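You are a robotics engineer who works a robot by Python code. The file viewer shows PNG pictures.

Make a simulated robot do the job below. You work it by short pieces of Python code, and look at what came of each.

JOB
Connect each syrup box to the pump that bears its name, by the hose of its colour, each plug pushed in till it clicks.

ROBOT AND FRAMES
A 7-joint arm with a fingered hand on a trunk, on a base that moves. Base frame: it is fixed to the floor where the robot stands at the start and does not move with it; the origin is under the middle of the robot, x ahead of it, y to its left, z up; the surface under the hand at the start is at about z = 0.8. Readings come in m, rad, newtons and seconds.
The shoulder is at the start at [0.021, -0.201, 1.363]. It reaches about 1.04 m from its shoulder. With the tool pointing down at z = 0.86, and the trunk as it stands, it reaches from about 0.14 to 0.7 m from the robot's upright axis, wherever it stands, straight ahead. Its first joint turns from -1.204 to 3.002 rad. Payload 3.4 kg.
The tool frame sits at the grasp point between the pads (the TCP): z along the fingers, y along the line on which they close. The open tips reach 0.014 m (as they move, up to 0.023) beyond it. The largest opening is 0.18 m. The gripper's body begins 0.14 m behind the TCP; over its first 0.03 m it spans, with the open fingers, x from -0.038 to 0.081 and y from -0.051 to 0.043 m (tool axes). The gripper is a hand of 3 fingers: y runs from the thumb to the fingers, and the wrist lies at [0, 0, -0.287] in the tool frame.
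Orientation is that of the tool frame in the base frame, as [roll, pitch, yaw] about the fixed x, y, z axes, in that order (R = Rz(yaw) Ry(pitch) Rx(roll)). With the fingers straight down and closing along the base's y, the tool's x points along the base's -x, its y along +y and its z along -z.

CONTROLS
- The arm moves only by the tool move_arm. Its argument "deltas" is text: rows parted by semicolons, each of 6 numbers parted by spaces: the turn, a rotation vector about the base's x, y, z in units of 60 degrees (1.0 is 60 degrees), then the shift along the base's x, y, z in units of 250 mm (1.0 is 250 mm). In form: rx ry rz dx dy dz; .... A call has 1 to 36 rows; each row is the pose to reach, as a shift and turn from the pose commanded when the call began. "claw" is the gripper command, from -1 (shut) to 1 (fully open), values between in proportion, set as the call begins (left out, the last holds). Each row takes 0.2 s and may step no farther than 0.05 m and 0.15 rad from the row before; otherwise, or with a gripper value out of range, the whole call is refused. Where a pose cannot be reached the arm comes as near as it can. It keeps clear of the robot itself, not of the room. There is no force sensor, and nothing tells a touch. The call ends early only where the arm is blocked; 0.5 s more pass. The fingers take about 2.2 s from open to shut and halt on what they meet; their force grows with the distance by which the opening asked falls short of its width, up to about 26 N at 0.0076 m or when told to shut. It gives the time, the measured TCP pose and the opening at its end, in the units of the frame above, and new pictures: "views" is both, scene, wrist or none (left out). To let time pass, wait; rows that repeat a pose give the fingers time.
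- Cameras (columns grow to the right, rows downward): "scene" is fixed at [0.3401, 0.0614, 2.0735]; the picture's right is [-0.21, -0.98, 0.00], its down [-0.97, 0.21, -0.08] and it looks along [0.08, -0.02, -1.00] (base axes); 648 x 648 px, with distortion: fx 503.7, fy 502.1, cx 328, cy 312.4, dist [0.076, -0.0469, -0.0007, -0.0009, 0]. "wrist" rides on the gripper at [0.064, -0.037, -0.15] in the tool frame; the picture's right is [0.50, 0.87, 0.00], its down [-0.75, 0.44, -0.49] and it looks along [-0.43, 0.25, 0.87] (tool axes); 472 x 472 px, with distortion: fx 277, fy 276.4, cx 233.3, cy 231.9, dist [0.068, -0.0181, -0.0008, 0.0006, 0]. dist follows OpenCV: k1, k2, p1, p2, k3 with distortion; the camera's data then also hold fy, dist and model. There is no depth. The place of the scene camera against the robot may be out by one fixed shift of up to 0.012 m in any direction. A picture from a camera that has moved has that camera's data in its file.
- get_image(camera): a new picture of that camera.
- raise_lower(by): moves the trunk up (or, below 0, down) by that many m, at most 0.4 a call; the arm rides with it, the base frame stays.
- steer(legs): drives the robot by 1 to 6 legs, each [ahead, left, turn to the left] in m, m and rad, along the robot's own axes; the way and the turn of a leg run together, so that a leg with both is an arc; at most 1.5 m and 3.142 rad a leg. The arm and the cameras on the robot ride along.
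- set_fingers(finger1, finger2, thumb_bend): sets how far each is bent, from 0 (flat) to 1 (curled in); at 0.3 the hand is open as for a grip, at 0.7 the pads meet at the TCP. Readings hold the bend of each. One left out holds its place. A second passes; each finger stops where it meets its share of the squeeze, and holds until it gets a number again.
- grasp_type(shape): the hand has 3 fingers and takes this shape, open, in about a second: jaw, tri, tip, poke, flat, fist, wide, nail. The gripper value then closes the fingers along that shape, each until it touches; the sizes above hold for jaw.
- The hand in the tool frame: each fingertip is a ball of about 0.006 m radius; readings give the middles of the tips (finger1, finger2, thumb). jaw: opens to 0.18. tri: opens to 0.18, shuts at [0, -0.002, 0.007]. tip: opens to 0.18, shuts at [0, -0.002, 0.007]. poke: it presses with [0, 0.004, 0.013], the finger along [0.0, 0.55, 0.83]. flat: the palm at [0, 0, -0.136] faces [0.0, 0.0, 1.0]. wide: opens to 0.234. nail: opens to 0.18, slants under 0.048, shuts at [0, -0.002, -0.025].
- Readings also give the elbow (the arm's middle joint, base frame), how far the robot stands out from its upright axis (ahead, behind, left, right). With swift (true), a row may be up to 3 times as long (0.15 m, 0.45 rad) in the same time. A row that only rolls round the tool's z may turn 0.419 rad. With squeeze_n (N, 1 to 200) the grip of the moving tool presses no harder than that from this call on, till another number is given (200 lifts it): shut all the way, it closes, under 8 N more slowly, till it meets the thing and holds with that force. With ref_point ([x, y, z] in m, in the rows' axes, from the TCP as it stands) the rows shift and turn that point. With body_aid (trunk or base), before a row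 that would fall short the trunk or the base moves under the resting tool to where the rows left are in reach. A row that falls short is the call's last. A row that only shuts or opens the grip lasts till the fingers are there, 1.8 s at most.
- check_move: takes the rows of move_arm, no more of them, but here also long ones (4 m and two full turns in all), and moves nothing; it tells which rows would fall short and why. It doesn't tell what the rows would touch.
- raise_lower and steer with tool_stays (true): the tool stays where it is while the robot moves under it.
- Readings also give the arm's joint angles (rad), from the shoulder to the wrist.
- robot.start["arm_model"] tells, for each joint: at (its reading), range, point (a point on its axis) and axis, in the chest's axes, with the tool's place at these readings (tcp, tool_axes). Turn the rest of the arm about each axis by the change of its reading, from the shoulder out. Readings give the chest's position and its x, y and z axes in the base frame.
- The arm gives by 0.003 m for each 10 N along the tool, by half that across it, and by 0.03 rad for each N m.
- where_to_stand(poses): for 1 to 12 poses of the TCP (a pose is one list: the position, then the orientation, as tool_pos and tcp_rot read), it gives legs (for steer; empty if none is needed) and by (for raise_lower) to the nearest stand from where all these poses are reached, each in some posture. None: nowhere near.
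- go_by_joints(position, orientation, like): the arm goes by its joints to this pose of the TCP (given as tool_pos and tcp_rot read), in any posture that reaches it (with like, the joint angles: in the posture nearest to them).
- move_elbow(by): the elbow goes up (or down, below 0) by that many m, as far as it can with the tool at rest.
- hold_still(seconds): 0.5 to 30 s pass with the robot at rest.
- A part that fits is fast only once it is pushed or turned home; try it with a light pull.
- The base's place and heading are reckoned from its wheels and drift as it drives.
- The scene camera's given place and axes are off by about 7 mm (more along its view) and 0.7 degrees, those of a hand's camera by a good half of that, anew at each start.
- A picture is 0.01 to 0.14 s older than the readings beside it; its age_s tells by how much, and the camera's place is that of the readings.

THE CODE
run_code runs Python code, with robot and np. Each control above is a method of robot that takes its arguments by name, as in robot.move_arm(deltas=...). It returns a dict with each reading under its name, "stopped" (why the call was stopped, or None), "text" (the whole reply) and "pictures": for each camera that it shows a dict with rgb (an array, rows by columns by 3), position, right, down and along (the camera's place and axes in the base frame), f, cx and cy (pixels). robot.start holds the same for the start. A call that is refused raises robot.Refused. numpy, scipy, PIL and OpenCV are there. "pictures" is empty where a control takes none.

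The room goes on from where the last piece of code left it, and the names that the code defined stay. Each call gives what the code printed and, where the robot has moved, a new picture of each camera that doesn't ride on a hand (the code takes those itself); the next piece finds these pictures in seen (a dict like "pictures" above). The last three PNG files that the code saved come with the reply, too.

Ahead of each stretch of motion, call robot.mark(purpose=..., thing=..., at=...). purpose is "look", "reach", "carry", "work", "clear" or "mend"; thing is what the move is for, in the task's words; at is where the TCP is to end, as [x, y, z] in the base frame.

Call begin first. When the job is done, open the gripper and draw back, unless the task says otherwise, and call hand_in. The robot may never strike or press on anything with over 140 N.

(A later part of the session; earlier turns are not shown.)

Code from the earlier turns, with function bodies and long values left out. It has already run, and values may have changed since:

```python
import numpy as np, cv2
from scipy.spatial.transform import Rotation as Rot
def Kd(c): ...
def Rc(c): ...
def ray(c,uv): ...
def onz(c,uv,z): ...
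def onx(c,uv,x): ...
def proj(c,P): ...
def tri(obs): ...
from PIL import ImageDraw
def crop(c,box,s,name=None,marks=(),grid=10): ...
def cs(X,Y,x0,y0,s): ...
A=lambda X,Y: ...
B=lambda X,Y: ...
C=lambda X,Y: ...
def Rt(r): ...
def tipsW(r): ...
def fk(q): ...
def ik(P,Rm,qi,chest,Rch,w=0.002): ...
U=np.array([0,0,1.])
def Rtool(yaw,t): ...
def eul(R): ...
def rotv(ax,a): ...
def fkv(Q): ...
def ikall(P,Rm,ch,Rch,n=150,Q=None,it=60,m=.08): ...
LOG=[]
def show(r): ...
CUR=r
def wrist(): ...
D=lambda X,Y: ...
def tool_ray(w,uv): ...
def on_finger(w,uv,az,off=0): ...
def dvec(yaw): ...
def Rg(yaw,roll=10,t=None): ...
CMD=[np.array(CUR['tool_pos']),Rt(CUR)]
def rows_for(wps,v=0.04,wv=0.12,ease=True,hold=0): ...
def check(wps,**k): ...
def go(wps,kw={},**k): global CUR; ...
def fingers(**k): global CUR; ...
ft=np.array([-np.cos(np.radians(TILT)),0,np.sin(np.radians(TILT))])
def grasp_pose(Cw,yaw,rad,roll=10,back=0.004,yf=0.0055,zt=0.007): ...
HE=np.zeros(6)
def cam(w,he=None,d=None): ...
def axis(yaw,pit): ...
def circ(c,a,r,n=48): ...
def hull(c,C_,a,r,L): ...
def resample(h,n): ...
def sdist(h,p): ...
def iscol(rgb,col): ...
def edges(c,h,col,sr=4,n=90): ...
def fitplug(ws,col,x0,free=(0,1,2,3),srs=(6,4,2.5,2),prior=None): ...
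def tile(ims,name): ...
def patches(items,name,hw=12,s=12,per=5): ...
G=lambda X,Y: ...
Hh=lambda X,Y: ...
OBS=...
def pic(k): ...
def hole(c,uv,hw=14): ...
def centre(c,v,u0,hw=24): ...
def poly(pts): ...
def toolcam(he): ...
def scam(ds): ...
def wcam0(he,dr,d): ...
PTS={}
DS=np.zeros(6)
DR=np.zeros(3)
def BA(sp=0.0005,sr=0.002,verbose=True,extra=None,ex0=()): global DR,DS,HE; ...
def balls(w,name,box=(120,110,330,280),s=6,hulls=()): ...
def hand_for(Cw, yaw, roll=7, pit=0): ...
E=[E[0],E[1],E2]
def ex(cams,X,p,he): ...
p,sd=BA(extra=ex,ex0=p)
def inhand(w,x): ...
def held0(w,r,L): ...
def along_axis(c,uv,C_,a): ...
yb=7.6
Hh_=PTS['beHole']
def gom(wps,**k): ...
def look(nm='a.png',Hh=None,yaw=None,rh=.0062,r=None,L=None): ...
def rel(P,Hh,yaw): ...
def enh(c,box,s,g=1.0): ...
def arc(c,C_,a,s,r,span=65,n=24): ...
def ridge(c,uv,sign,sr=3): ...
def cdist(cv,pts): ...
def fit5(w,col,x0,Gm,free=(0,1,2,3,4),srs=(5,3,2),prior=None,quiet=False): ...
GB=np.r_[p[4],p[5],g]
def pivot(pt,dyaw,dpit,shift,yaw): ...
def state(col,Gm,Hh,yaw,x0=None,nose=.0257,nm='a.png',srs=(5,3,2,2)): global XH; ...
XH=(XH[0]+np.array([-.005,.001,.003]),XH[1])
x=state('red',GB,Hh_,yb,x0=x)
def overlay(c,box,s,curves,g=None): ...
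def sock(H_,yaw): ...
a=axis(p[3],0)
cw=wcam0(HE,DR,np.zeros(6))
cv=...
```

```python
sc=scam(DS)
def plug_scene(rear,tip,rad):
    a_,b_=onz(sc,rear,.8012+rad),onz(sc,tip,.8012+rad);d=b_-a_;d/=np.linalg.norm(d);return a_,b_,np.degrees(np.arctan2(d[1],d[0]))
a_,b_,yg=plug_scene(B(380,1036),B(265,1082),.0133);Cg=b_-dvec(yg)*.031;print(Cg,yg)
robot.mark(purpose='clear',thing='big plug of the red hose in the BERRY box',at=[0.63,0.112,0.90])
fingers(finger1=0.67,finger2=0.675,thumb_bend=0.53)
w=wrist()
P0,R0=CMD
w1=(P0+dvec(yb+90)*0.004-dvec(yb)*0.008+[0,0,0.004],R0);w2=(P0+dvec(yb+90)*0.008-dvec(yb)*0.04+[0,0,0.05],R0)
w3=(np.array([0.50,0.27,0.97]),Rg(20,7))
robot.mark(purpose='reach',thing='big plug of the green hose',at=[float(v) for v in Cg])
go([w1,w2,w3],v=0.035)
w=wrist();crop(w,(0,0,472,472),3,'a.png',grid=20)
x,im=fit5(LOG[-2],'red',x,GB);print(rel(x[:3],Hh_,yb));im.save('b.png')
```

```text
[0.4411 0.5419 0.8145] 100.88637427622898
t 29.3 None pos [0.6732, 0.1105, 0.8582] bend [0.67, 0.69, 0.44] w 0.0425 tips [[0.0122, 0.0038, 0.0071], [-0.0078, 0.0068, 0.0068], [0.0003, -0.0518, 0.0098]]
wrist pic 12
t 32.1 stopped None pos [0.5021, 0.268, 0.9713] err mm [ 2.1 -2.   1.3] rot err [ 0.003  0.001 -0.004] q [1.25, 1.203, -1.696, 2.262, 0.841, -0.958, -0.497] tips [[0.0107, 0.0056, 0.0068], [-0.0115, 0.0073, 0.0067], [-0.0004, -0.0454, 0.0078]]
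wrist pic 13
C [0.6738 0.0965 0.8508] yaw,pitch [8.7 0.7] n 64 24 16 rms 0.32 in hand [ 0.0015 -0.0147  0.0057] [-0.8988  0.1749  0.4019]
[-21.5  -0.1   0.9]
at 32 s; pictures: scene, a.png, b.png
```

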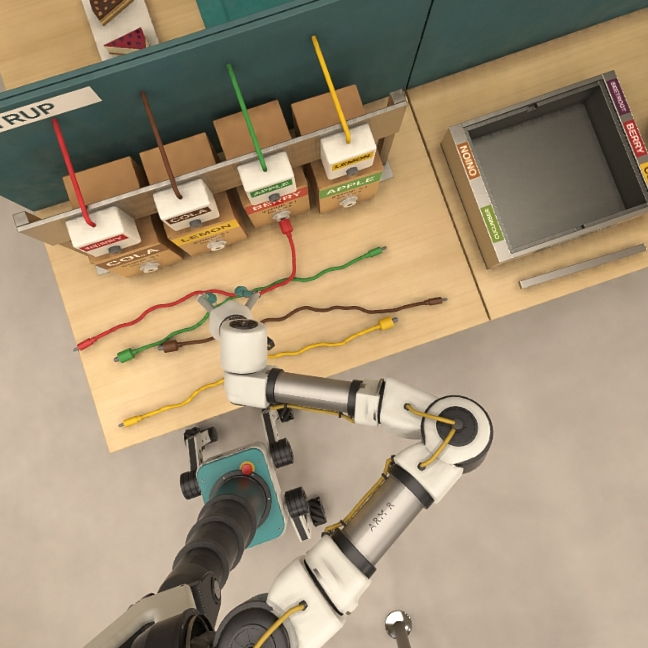

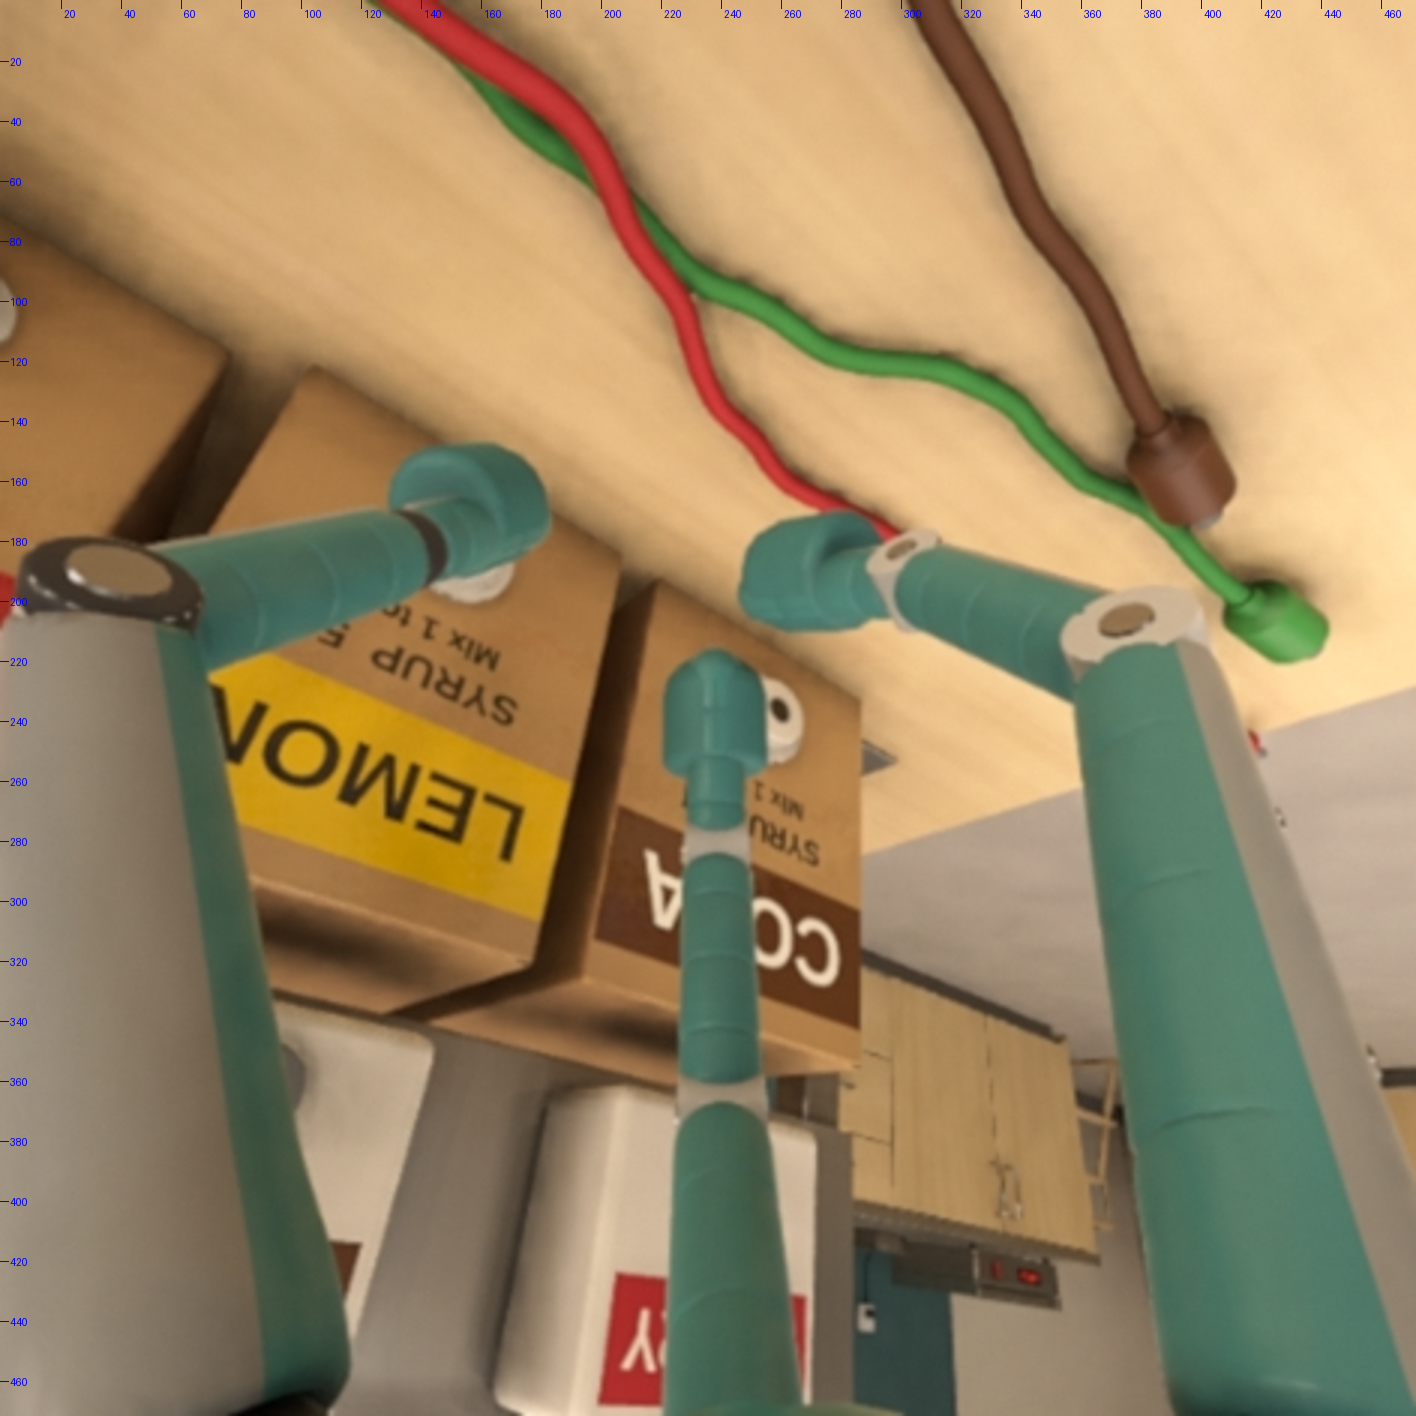

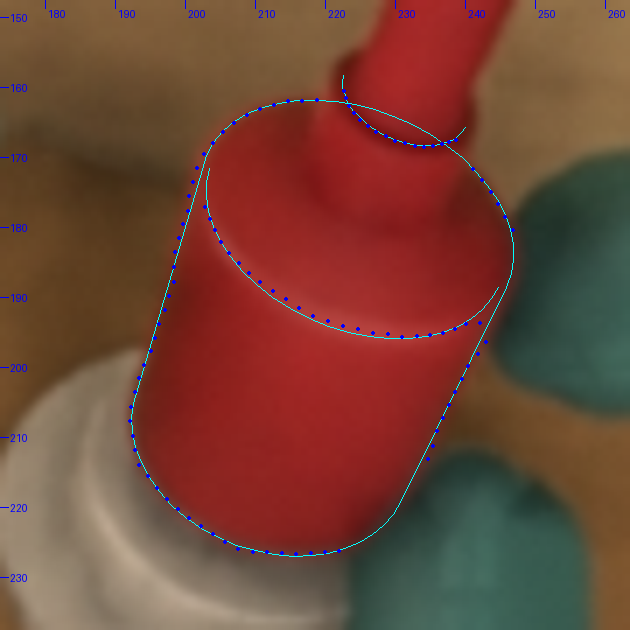

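```python
S1=seen['scene'];c1=dict(scam(DS));c1['rgb']=S1['rgb']
a=dvec(8);Cr=Hh_-a*.0212
overlay(c1,(262,198,312,248),18,[circ(Cr-a*.015,a,.0133),circ(Cr+a*.015,a,.0133),circ(Hh_,a,.0165)]).save('a.png')
k=13
OBS['beBL'][k]=D(232,354);OBS['leBR'][k]=D(314,366)
OBS['leBL']={'S':B(731,465),k:D(622,557)};OBS['coBR']={'S':B(684,475),k:D(659,579)};OBS['coBL']={'S':B(346,587),k:D(861,702)}
OBS['leLabLB']={'S':B(657,397),k:D(570,782)};OBS['coLabRB']={'S':B(592,416),k:D(619,806)};OBS['coLabLB']={'S':B(232,553),k:D(859,911)}
OBS['coHole']={'S':B(486,541),k:hole(LOG[k],D(780,709),10)[0]}
patches([(LOG[k],o[k],n) for n,o in OBS.items() if k in o],'b.png')
E_=E
def ex(cams,X,p,he):
    r=[sdist(hull(cams[k],p[:3],axis(p[3],0),p[4],p[5]),e)/1.5 for k,e in zip((0,1,2),E_)]
    zt=p[2]-p[4]
    r.append(np.array([X[n][2]-zt for n in X if n[2:] in('BL','BR')]+[X[n][2]-X['beHole'][2] for n in X if n[2:]=='Hole']+[X[n][2]-X['apLabLB'][2] for n in X if n[2:] in('LabLB','LabRB')])/.0006)
    r.append((proj(cams['S'],p[:3])-A(750,582))/.5)
    return np.concatenate(r)
p,sd=BA(extra=ex,ex0=p);print(p,sd)
sc=scam(DS);ZT=p[2]-p[4]
a_,b_,yg=plug_scene(B(380,1036),B(265,1082),.0133);Cg=b_-dvec(yg)*.031;print(Cg,yg,onz(cam(LOG[13]),D(1277,621),ZT+.0133))
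```

```text
cost 41.4 nres 477 npar 141 
HE [-0.0029 -0.0025 -0.0051  0.0039  0.0045  0.0033] sd [0.0012 0.0008 0.0028 0.0021 0.0025 0.002 ] 
DS [ 0.0038  0.0012 -0.0011 -0.0049 -0.      0.0074] DR [ 0.0027 -0.0004  0.0046]
S rms 0.45  [('beBR', array([-0.5,  1.6]))]
W rms 0.26  []
0 rms 0.42 [ 0.0003  0.0005  0.0002  0.0017 -0.0016 -0.0003] [('onionA', array([-0.4, -1.3]))]
1 rms 0.15 [-0.0005 -0.0003  0.0001  0.      0.0003 -0.0002] []
2 rms 0.2 [-0.0003 -0.0007 -0.0003  0.0001 -0.     -0.0001] []
3 rms 0.14 [ 0.0004  0.0007 -0.0001 -0.0003  0.0002  0.0003] []
4 rms 0.18 [ 0.0001 -0.0001  0.0004 -0.0007 -0.0008  0.0002] []
13 rms 0.28 [-0.0001 -0.0001 -0.0001 -0.0008  0.0003  0.0003] []
apBL [0.7028 0.0055 0.8015] [1.  0.6 3.4]
beBR [0.7196 0.0282 0.8013] [1.2 0.7 3.5]
apBR [ 0.7186 -0.1411  0.8016] [1.1 1.2 3.4]
apLabRB [ 0.7175 -0.141   0.928 ] [1.1 1.3 3.2]
apLabRT [ 0.7181 -0.141   0.9822] [1.4 1.4 3.3]
apLabLB [0.7011 0.0049 0.9281] [1.  0.7 3.2]
apHole [ 0.6974 -0.0696  0.8501] [1.  0.9 3.3]
beHole [0.6954 0.0996 0.85  ] [1.  0.6 3.3]
onionA [ 0.6898 -0.3818  0.8946] [1.3 1.8 3.5]
onionB [ 0.7778 -0.3693  0.8959] [1.5 1.8 3.5]
tubFar [ 0.8184 -0.3363  0.8962] [1.8 1.8 3.7]
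lemLabBL [ 0.7042 -0.0246  1.0822] [1.2 1.1 3. ]
lemLabBR [ 0.7149 -0.1085  1.0824] [1.2 1.3 3. ]
lemLabTR [ 0.7157 -0.1089  1.1133] [1.3 1.4 3. ]
lemLabTL [ 0.705  -0.0245  1.1132] [1.4 1.2 2.9]
beBL [0.699  0.1749 0.8013] [1.3 0.8 3.4]
beLabLB [0.6977 0.1737 0.928 ] [1.6 1.1 3.2]
leLabRB [0.675  0.1972 0.9281] [1.5 1.3 3.2]
leBR [0.6771 0.1986 0.8016] [1.2 0.9 3.4]
leBL [0.6571 0.3448 0.8016] [1.7 1.4 3.4]
coBR [0.6546 0.3664 0.8015] [1.6 1.5 3.4]
coBL [0.6348 0.5119 0.8015] [1.8 2.1 3.4]
leLabLB [0.6545 0.3412 0.928 ] [1.7 1.3 3.2]
coLabRB [0.6526 0.366  0.9281] [1.7 1.4 3.2]
coLabLB [0.6297 0.5053 0.9285] [1.9 2.  3.2]
coHole [0.6307 0.4369 0.8499] [1.6 1.6 3.3]
[ 0.6427 -0.0987  0.8149 -1.3514  0.0134  0.0299] [0.0006 0.0009 0.0034 0.0112 0.0001 0.0005]
[0.4425 0.5428 0.8145] 100.76136601379679 [0.4407 0.5416 0.8148]
at 32 s; pictures: a.png, b.png
```

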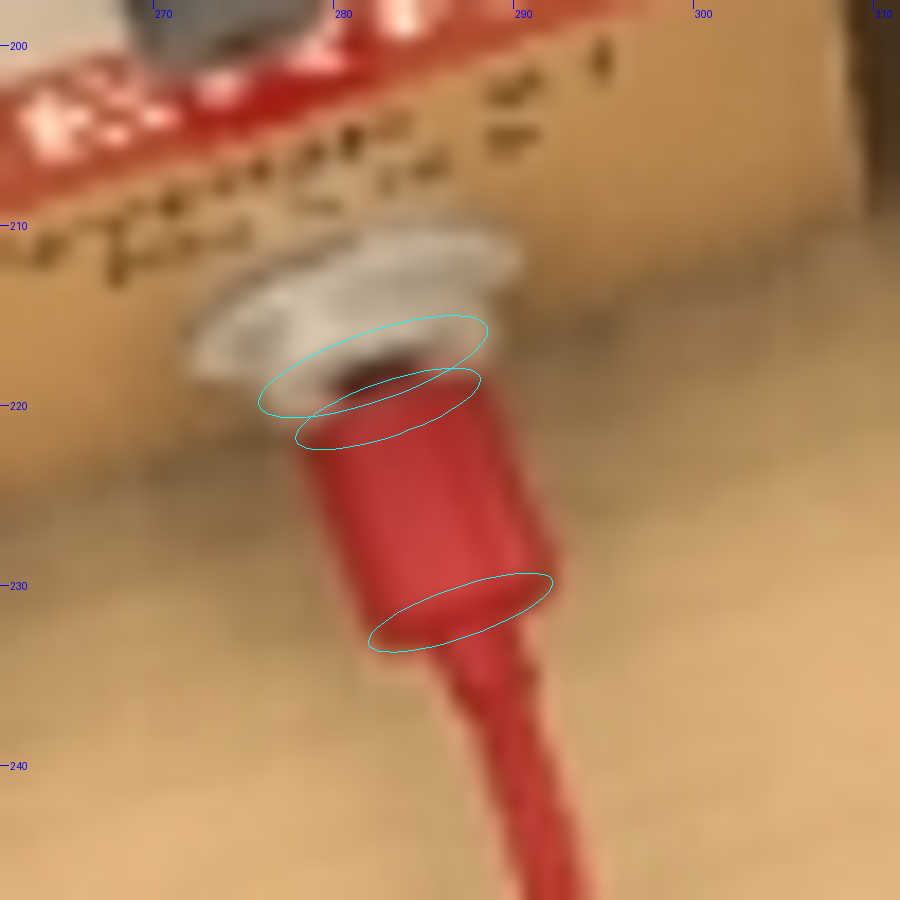

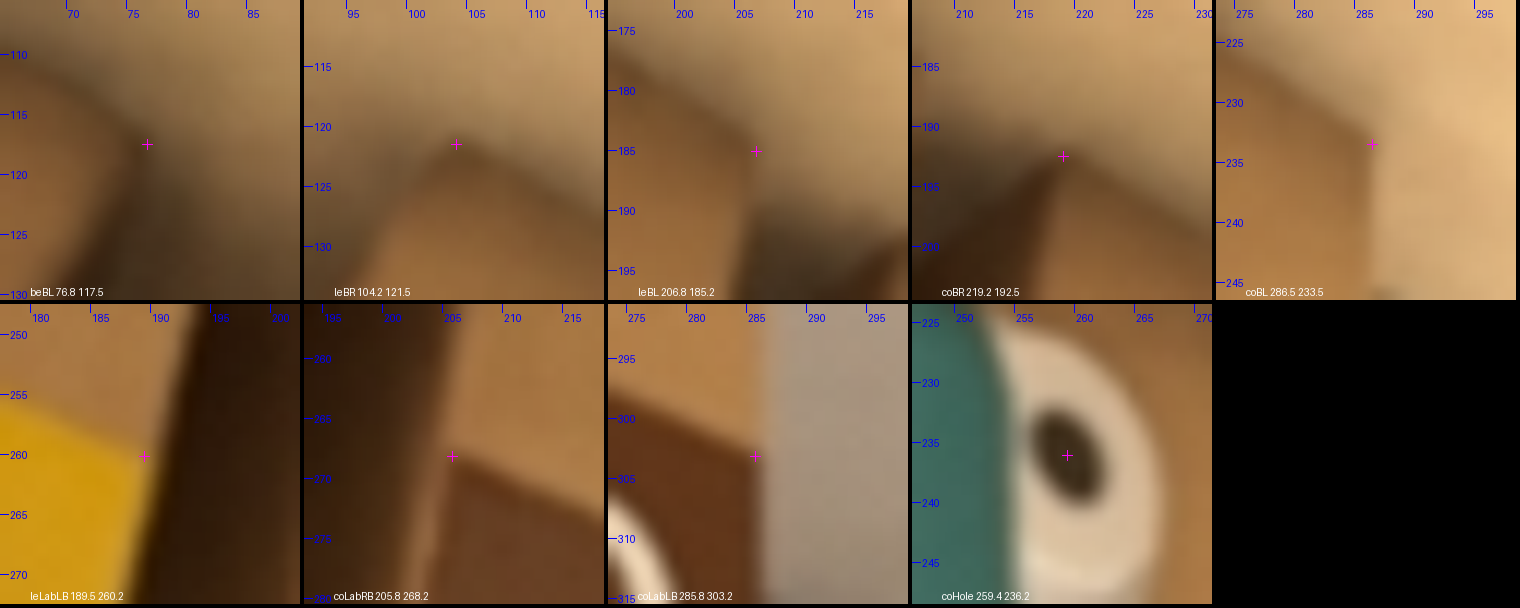

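```python
Cg=np.array([0.4415,0.542,ZT+.0134]);yg=100.8
Pg,R=grasp_pose(Cg,yg,.0134,roll=7,back=0.004,yf=0.0045,zt=0.009)
Pp=Pg-0.05*R[:,2]+[0,0,0.005]
wps=[(np.array([0.45,0.42,0.93]),Rg(70,7)),(Pp,R)]
check(wps)
robot.mark(purpose='reach',thing='big plug of the green hose',at=[float(v) for v in Pg])
go(wps)
w=wrist();crop(w,(0,0,472,472),2,'a.png',grid=20)
xg,_=fitplug([LOG[13],w],'green',[*Cg,np.radians(yg),0,GB[0],GB[1]],free=(0,1,2,3))
xg,im=fit5(w,'green',xg,GB,free=(0,1,3));im.save('b.png')
```

```text
14 rows: every row is in reach
fingertips at the last pose, as now bent (base frame): [[0.433, 0.503, 0.864], [0.43, 0.522, 0.874], [0.482, 0.523, 0.862]]
t 35.5 stopped None pos [0.4393, 0.511, 0.8761] err mm [0.3 0.8 2.2] rot err [0.004 0.004 0.002] q [1.312, 0.569, -1.78, 1.742, 1.642, -0.901, -2.115] tips [[0.0107, 0.0056, 0.0068], [-0.0115, 0.0073, 0.0067], [-0.0004, -0.0454, 0.0078]]
wrist pic 14
green C [0.4412 0.5435 0.815 ] yaw,pitch [102.5   0. ] r,L [0.0134 0.0299] n [83, 76] rms 0.55
C [0.4409 0.5443 0.815 ] yaw,pitch [102.6   0. ] n 76 15 16 rms 0.43 in hand [-0.0015 -0.0155  0.0678] [-0.8868  0.0288  0.4613]
at 36 s; pictures: scene, a.png, fit.png, b.png
```

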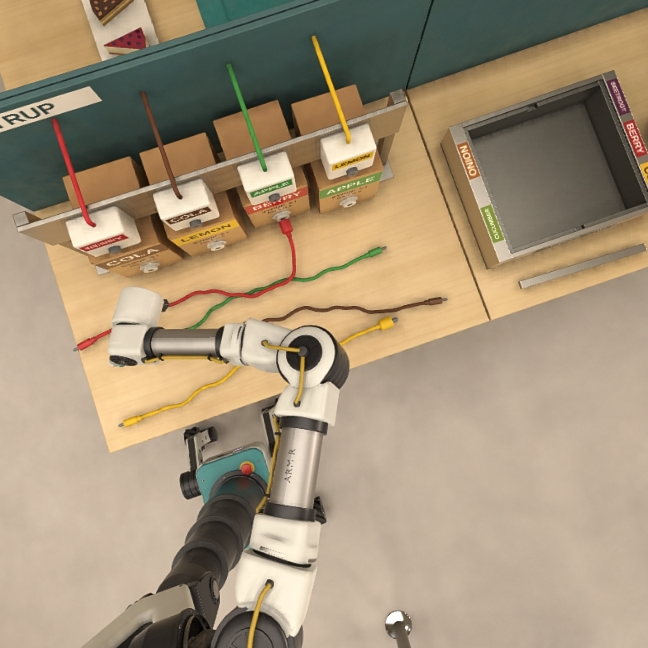

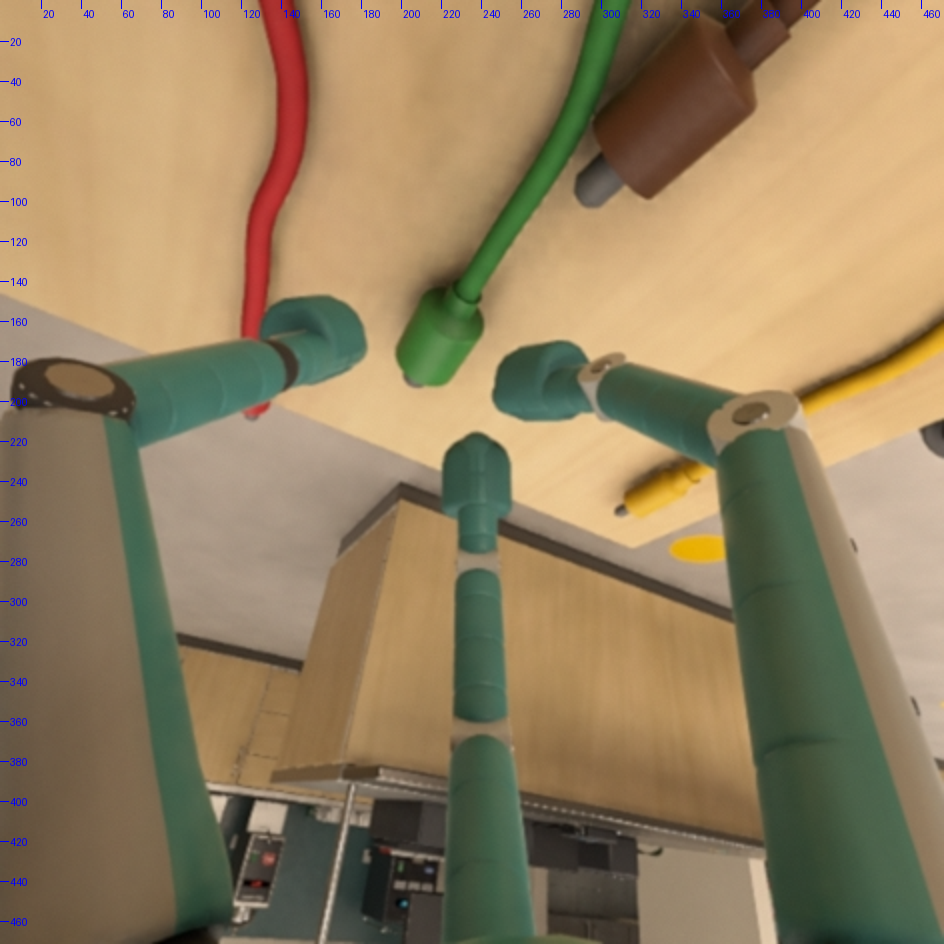

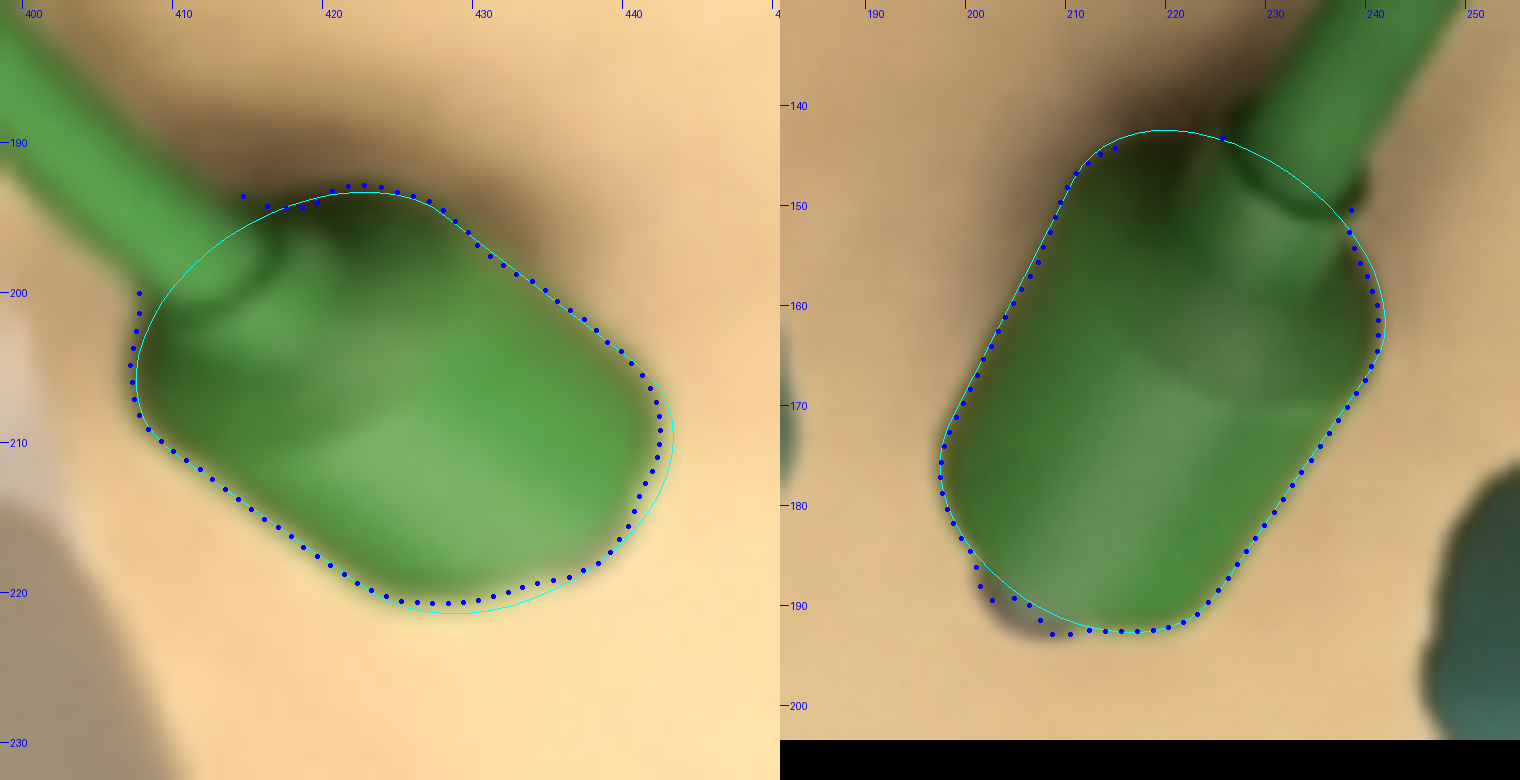

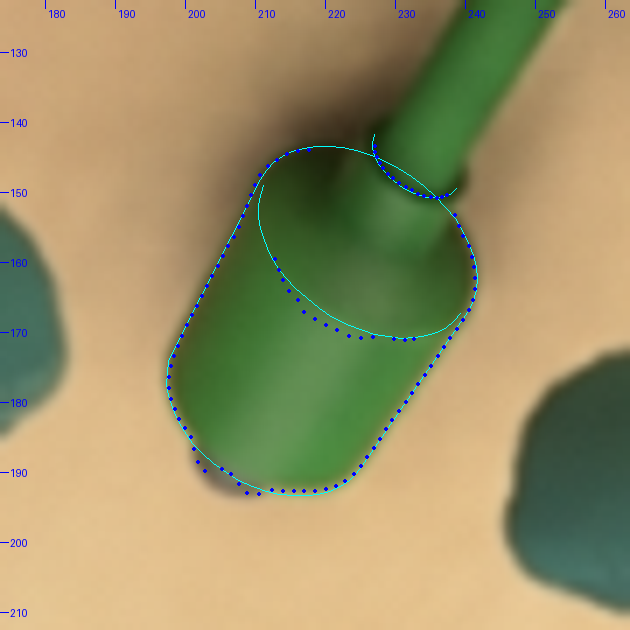

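```python
Pg,R=grasp_pose(xg[:3],np.degrees(xg[3]),.0134,roll=7,back=0.004,yf=0.0045,zt=0.009)
gom([(Pg-0.025*R[:,2],R),(Pg,R)],v=0.02);print((np.array(CUR['tool_pos'])-Pg)*1e3)
w=wrist();xg2,im=fit5(w,'green',xg,GB,free=(0,1,3))
balls(w,'a.png',hulls=[hull(cam(w),xg2[:3],axis(xg2[3],0),*GB[:2])])
if np.linalg.norm(np.array(CUR['tool_pos'])-Pg)<.0025:
    fingers(finger1=0.695,finger2=0.695,thumb_bend=0.8)
    w=wrist();xg3,im=fit5(w,'green',xg2,GB);XH=inhand(w,xg3);im.save('b.png')
```

```text
t 37.2 stopped None pos [0.429, 0.5316, 0.824] err mm [ 0.  -1.   1.4] rot err [0.005 0.004 0.   ] q [1.223, 0.487, -1.792, 1.641, 1.597, -0.86, -2.155] tips [[0.0107, 0.0056, 0.0068], [-0.0115, 0.0073, 0.0067], [-0.0004, -0.0454, 0.0078]]
[-0.2307 -1.837  -0.8095]
wrist pic 15
C [0.4409 0.5432 0.815 ] yaw,pitch [102.6   0. ] n 69 13 16 rms 0.52 in hand [-0.0045 -0.0152  0.0103] [-0.8885 -0.0019  0.4589]
t 38.3 None pos [0.4291, 0.5317, 0.8239] bend [0.68, 0.68, 0.6] w 0.0203 tips [[0.0081, 0.0083, 0.0082], [-0.0086, 0.0074, 0.0079], [-0.0003, -0.0262, 0.0061]]
wrist pic 16
C [0.4346 0.5465 0.8123] yaw,pitch [111.3   4.3] n 24 11 6 rms 0.65 in hand [-0.0069 -0.01    0.0154] [-0.9016  0.1593  0.4022]
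at 38 s; pictures: scene, a.png, b.png
```

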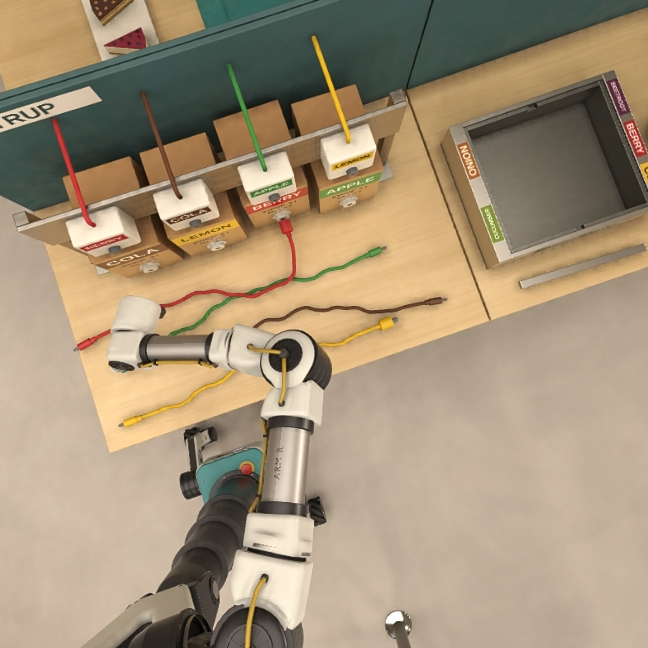

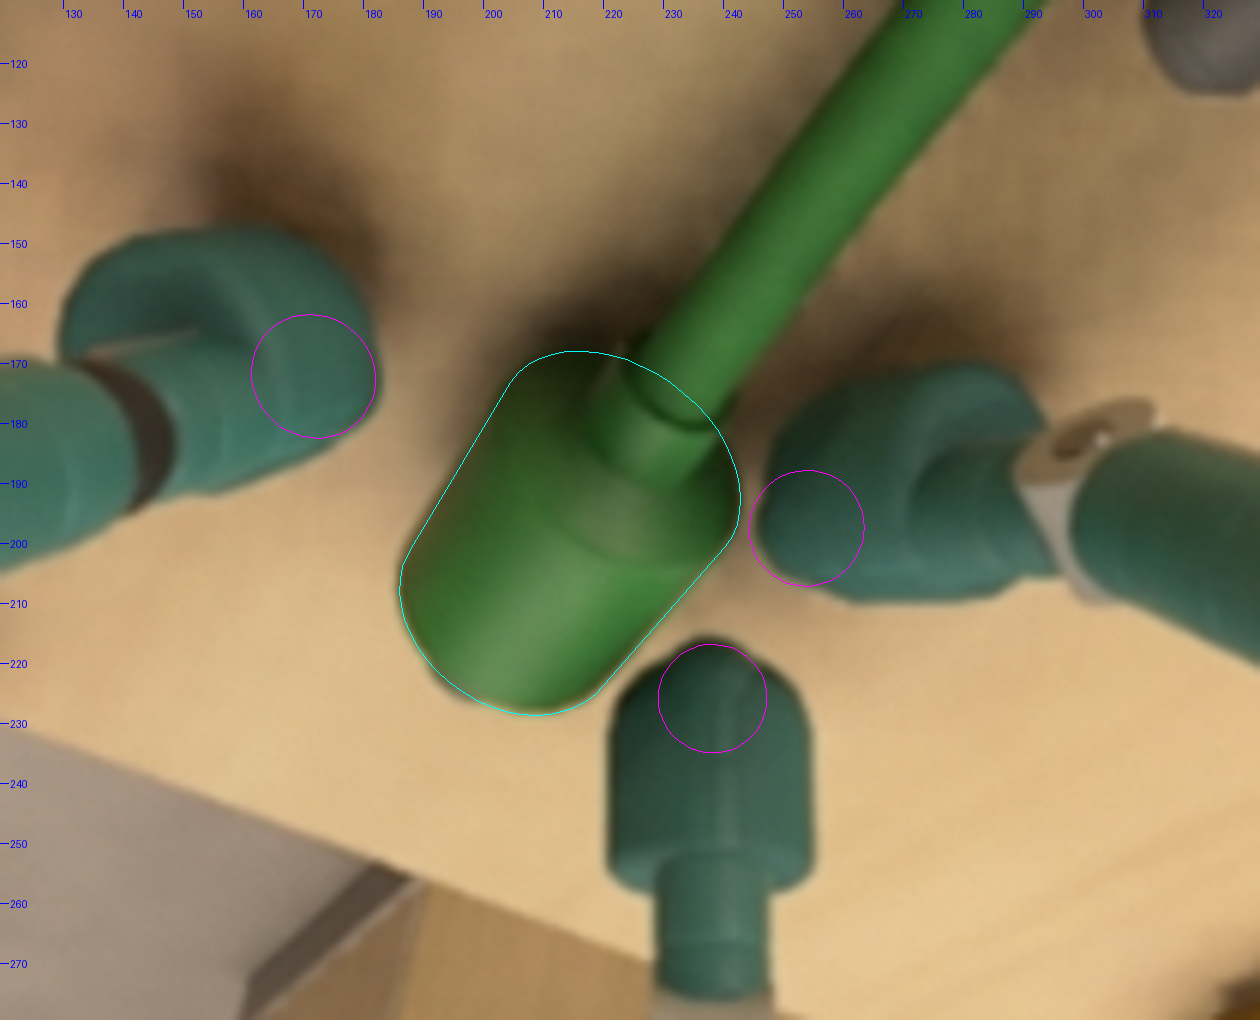

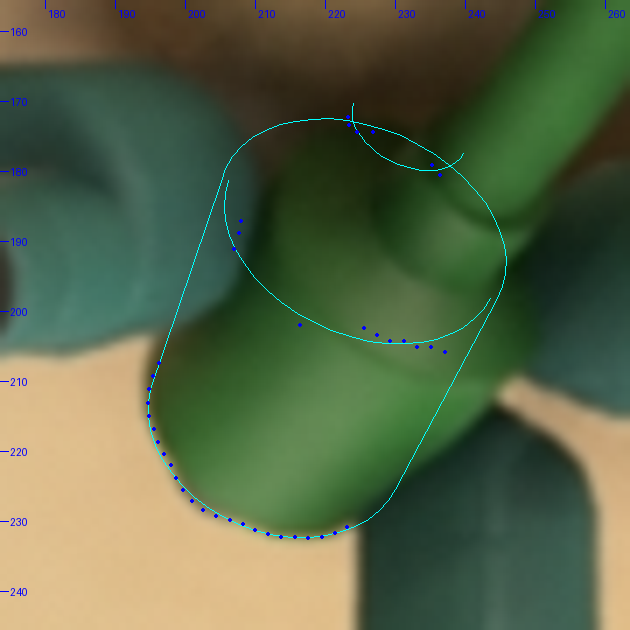

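```python
w=LOG[16]
x0=xg2.copy();x0[:3]+=dvec(102.6+90)*0.0052+dvec(102.6)*0.0005
xg3,im=fit5(w,'green',x0,GB,free=(0,1,3,4),srs=(4,3,2));xg3,im=fit5(w,'green',xg3,GB,srs=(2,2));XH=inhand(w,xg3);im.save('b.png')
balls(w,'a.png',hulls=[hull(cam(w),xg3[:3],axis(xg3[3],xg3[4]),*GB[:2])])
def contacts(w):
    for t in w['tips']:
        d=t-XH[0];s=d@XH[1];print('axial %.1f radial %.1f'%(s*1e3,np.linalg.norm(d-s*XH[1])*1e3),((d-s*XH[1])*1e3).round(1))
contacts(w)
```

```text
C [0.4344 0.5429 0.815 ] yaw,pitch [100.9  -1. ] n 38 18 16 rms 0.65 in hand [-0.0051 -0.0087  0.0115] [-0.8819 -0.0327  0.4703]
C [0.4355 0.5408 0.8168] yaw,pitch [101.2  -2. ] n 36 19 16 rms 0.59 in hand [-0.0039 -0.0091  0.0088] [-0.8727 -0.0283  0.4874]
axial -11.2 radial 17.9 [ 2.2 17.1  4.9]
axial 3.2 radial 16.9 [-1.9 16.6 -2.5]
axial -3.9 radial 17.3 [  0.1 -17.2  -0.8]
at 38 s; pictures: b.png, a.png
```

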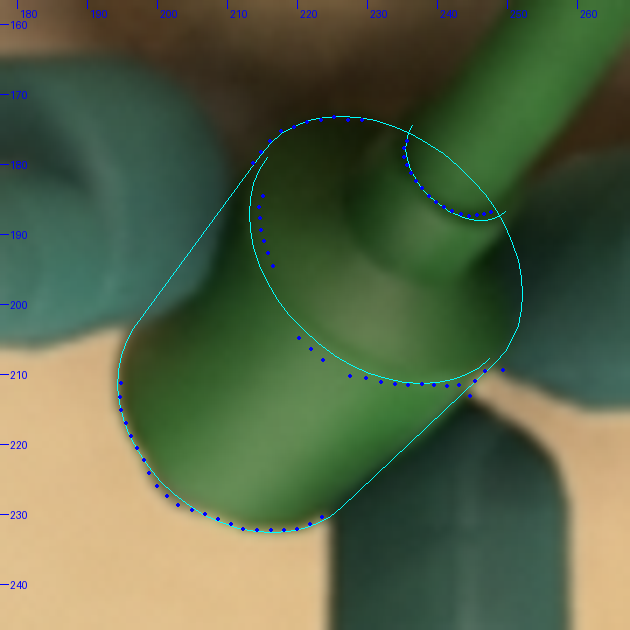

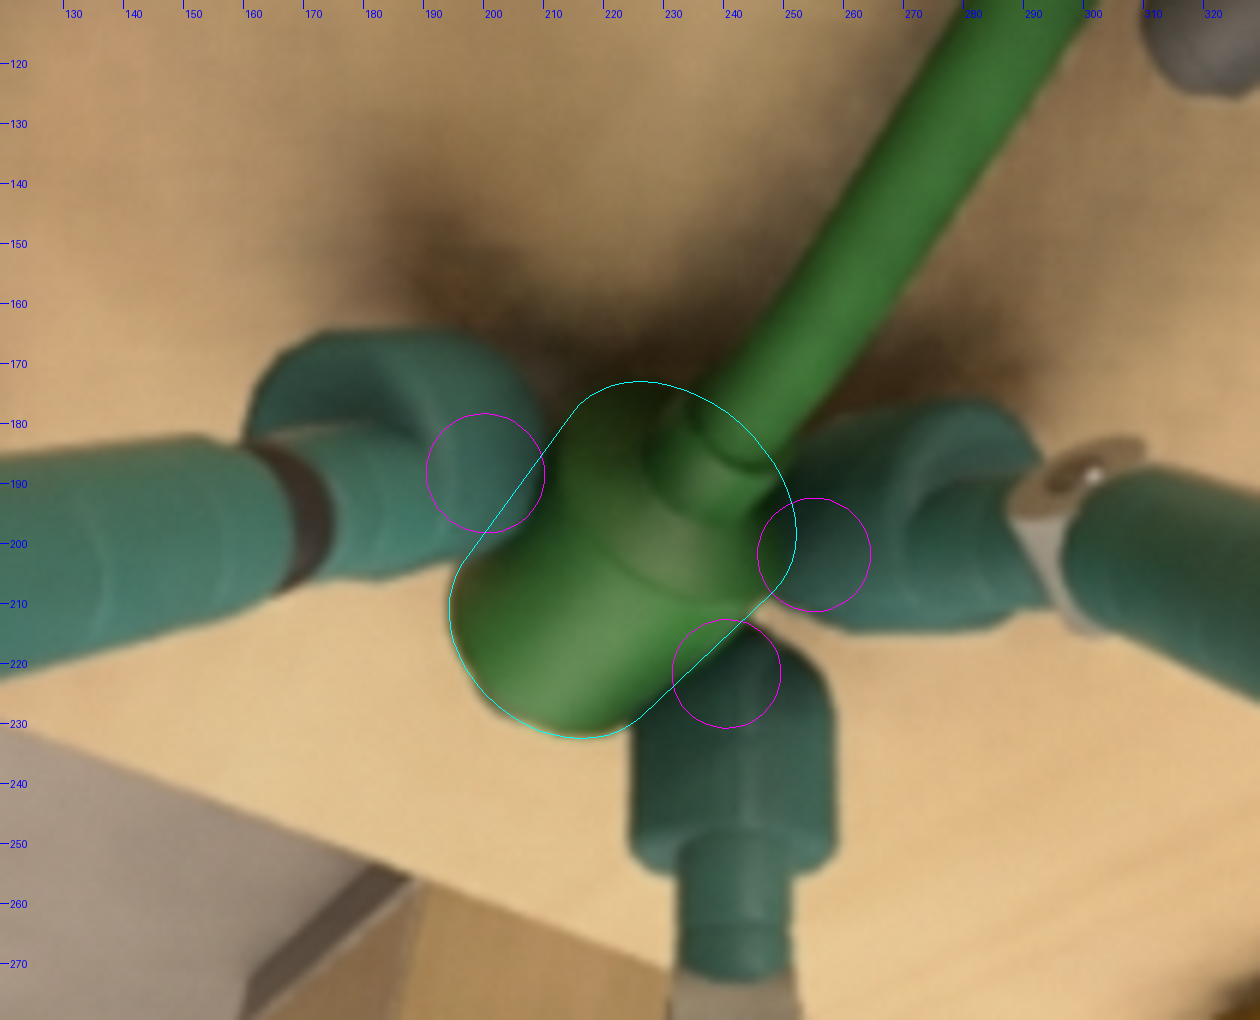

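```python
ch_,ah_=XH[0].copy(),ft.copy()
Hh_=PTS['apHole'];yb=6.2
wps=[hand_for([0.437,0.535,0.86],100),hand_for([0.45,0.40,0.96],62),hand_for([0.51,0.14,0.97],20),hand_for(Hh_-dvec(yb)*0.12+[0,0.01,0.04],yb),hand_for(Hh_-dvec(yb)*0.06,yb)]
check(wps)
robot.mark(purpose='carry',thing='big plug of the green hose to the APPLE box',at=[float(v) for v in wps[-1][0]])
go(wps,v=0.04)
x=state('green',GB,Hh_,yb);crop(LOG[-1],(0,0,472,472),2,'b.png',grid=20)
```

```text
23 rows: every row is in reach
fingertips at the last pose, as now bent (base frame): [[0.625, -0.059, 0.848], [0.64, -0.059, 0.855], [0.635, -0.092, 0.849]]
t 43.9 stopped None pos [0.6298, -0.069, 0.86] err mm [ 0.3 -0.4  2.8] rot err [-0.    -0.004 -0.001] q [1.223, 1.21, -1.763, 1.363, 1.585, -0.548, -1.384] tips [[0.0054, 0.0062, 0.0069], [-0.0078, 0.0058, 0.007], [-0.0003, -0.0275, 0.0057]]
wrist pic 17
C [ 0.6402 -0.0785  0.85  ] yaw,pitch [ 2.  -2.7] n 36 22 16 rms 0.32 in hand [-0.0044 -0.0117  0.012 ] [-0.8686 -0.0773  0.4895]
centre [-57.8  -2.7  -0.1] nose [-32.2  -4.5  -1.4] dyaw,pitch -4.2 -2.7
at 44 s; pictures: scene, a.png, b.png
```

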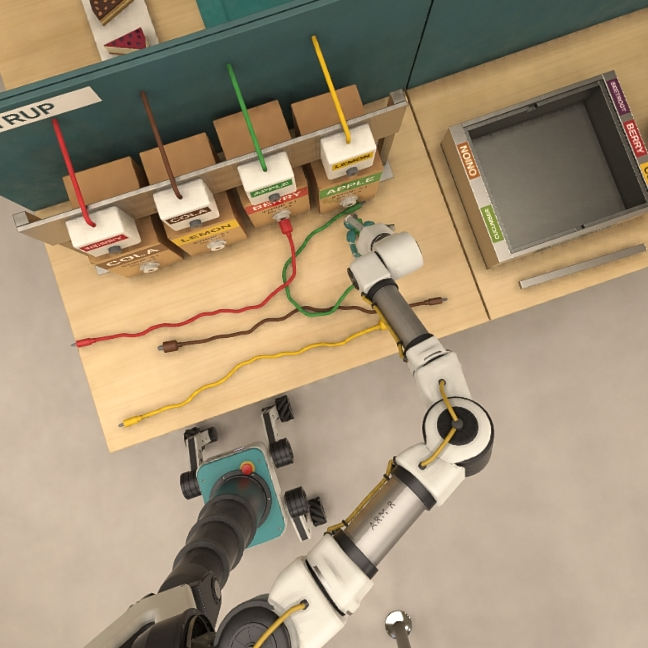

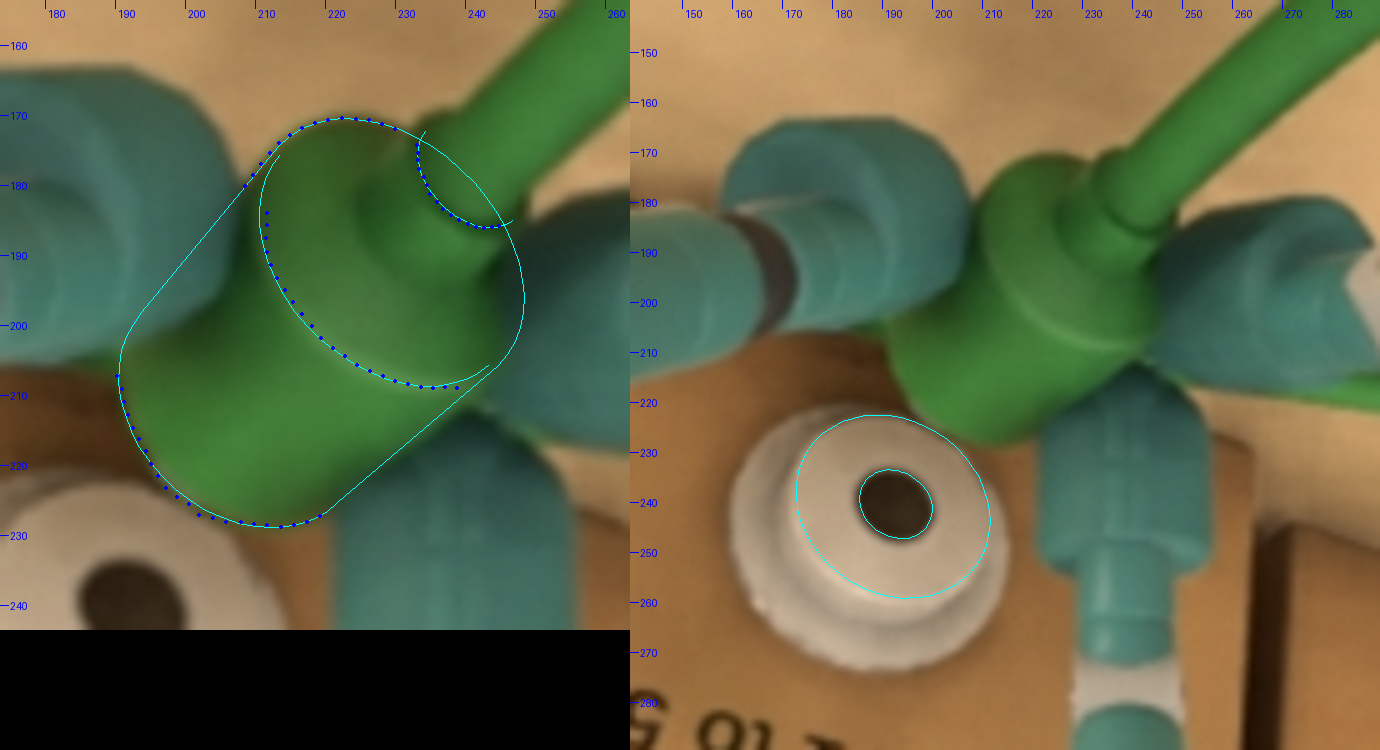

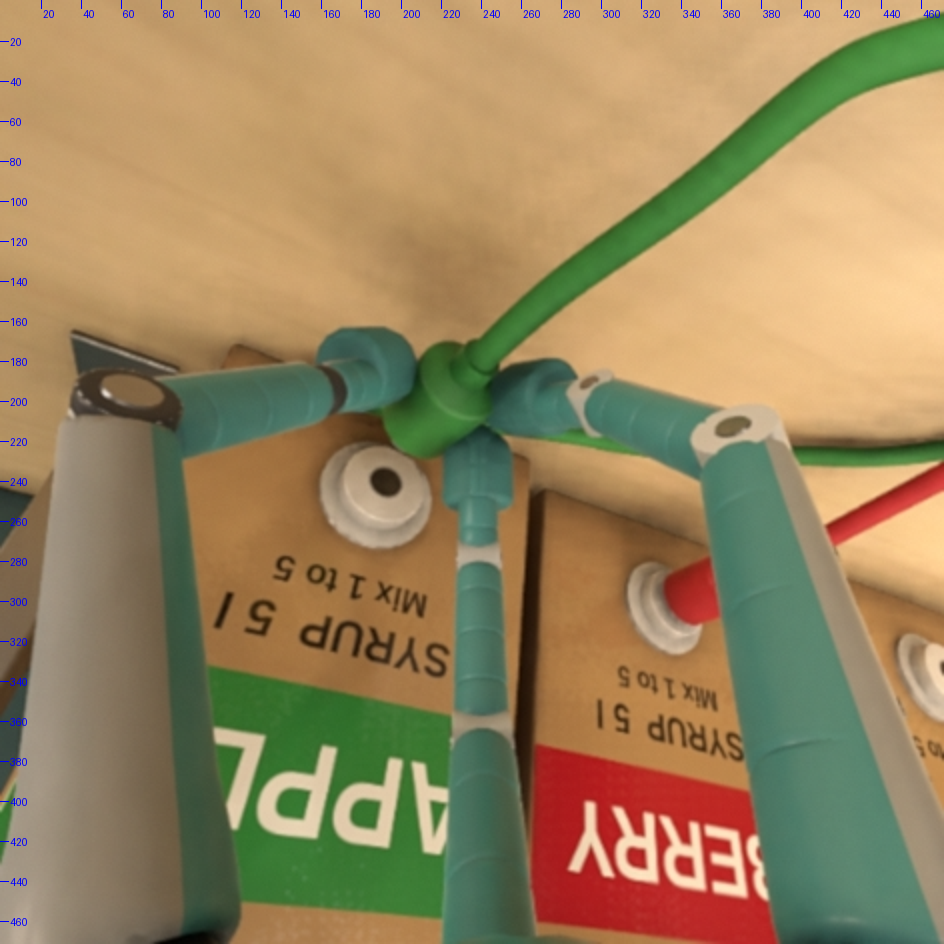

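```python
h=hole(LOG[17],(192.7,240.3));print(h,proj(cam(LOG[17]),Hh_));OBS['apHole'][17]=h[0]
def align(x,Hh,yaw,dist,bias=(0,0),gain=1.0,dy=0,dp=0):
    # command pose that moves the plug (pose x, as just measured) onto the socket's axis, centre at dist before the hole
    a=axis(x[3],x[4]);t=axis(np.radians(yaw+dy),np.radians(dp));v=np.cross(a,t);Q=Rot.from_rotvec(v*gain).as_matrix()
    tgt=Hh-dvec(yaw)*dist+dvec(yaw+90)*bias[0]+U*bias[1]
    return tgt+Q@(CMD[0]-x[:3]),Q@CMD[1]
wa=align(x,Hh_,yb,0.042,bias=(.0002,.0004));wb=align(x,Hh_,yb,0.0325,bias=(.0002,.0004))
robot.mark(purpose='work',thing='big plug of the green hose into the APPLE box',at=[float(v) for v in wb[0]+dvec(yb)*.012])
go([wa,wb],v=0.008)
x=state('green',GB,Hh_,yb)
```

```text
((192.4690424601237, 240.47998174031576), array([13.7427, 16.3231]), 124.45061492919922) [192.7482 240.2894]
t 45.5 stopped None pos [0.6527, -0.063, 0.8577] err mm [-0.6  0.9  0.4] rot err [ 0.003  0.002 -0.001] q [1.243, 1.157, -1.766, 1.264, 1.742, -0.534, -1.597] tips [[0.0054, 0.0062, 0.0069], [-0.0078, 0.0058, 0.007], [-0.0003, -0.0275, 0.0057]]
wrist pic 18
C [ 0.6634 -0.0717  0.8488] yaw,pitch [ 6.3 -0.4] n 36 23 16 rms 0.39 in hand [-0.004  -0.0115  0.011 ] [-0.8679 -0.0756  0.4909]
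centre [-34.    1.5  -1.3] nose [-8.3  1.6 -1.5] dyaw,pitch 0.1 -0.4
at 45 s; pictures: scene, a.png
```

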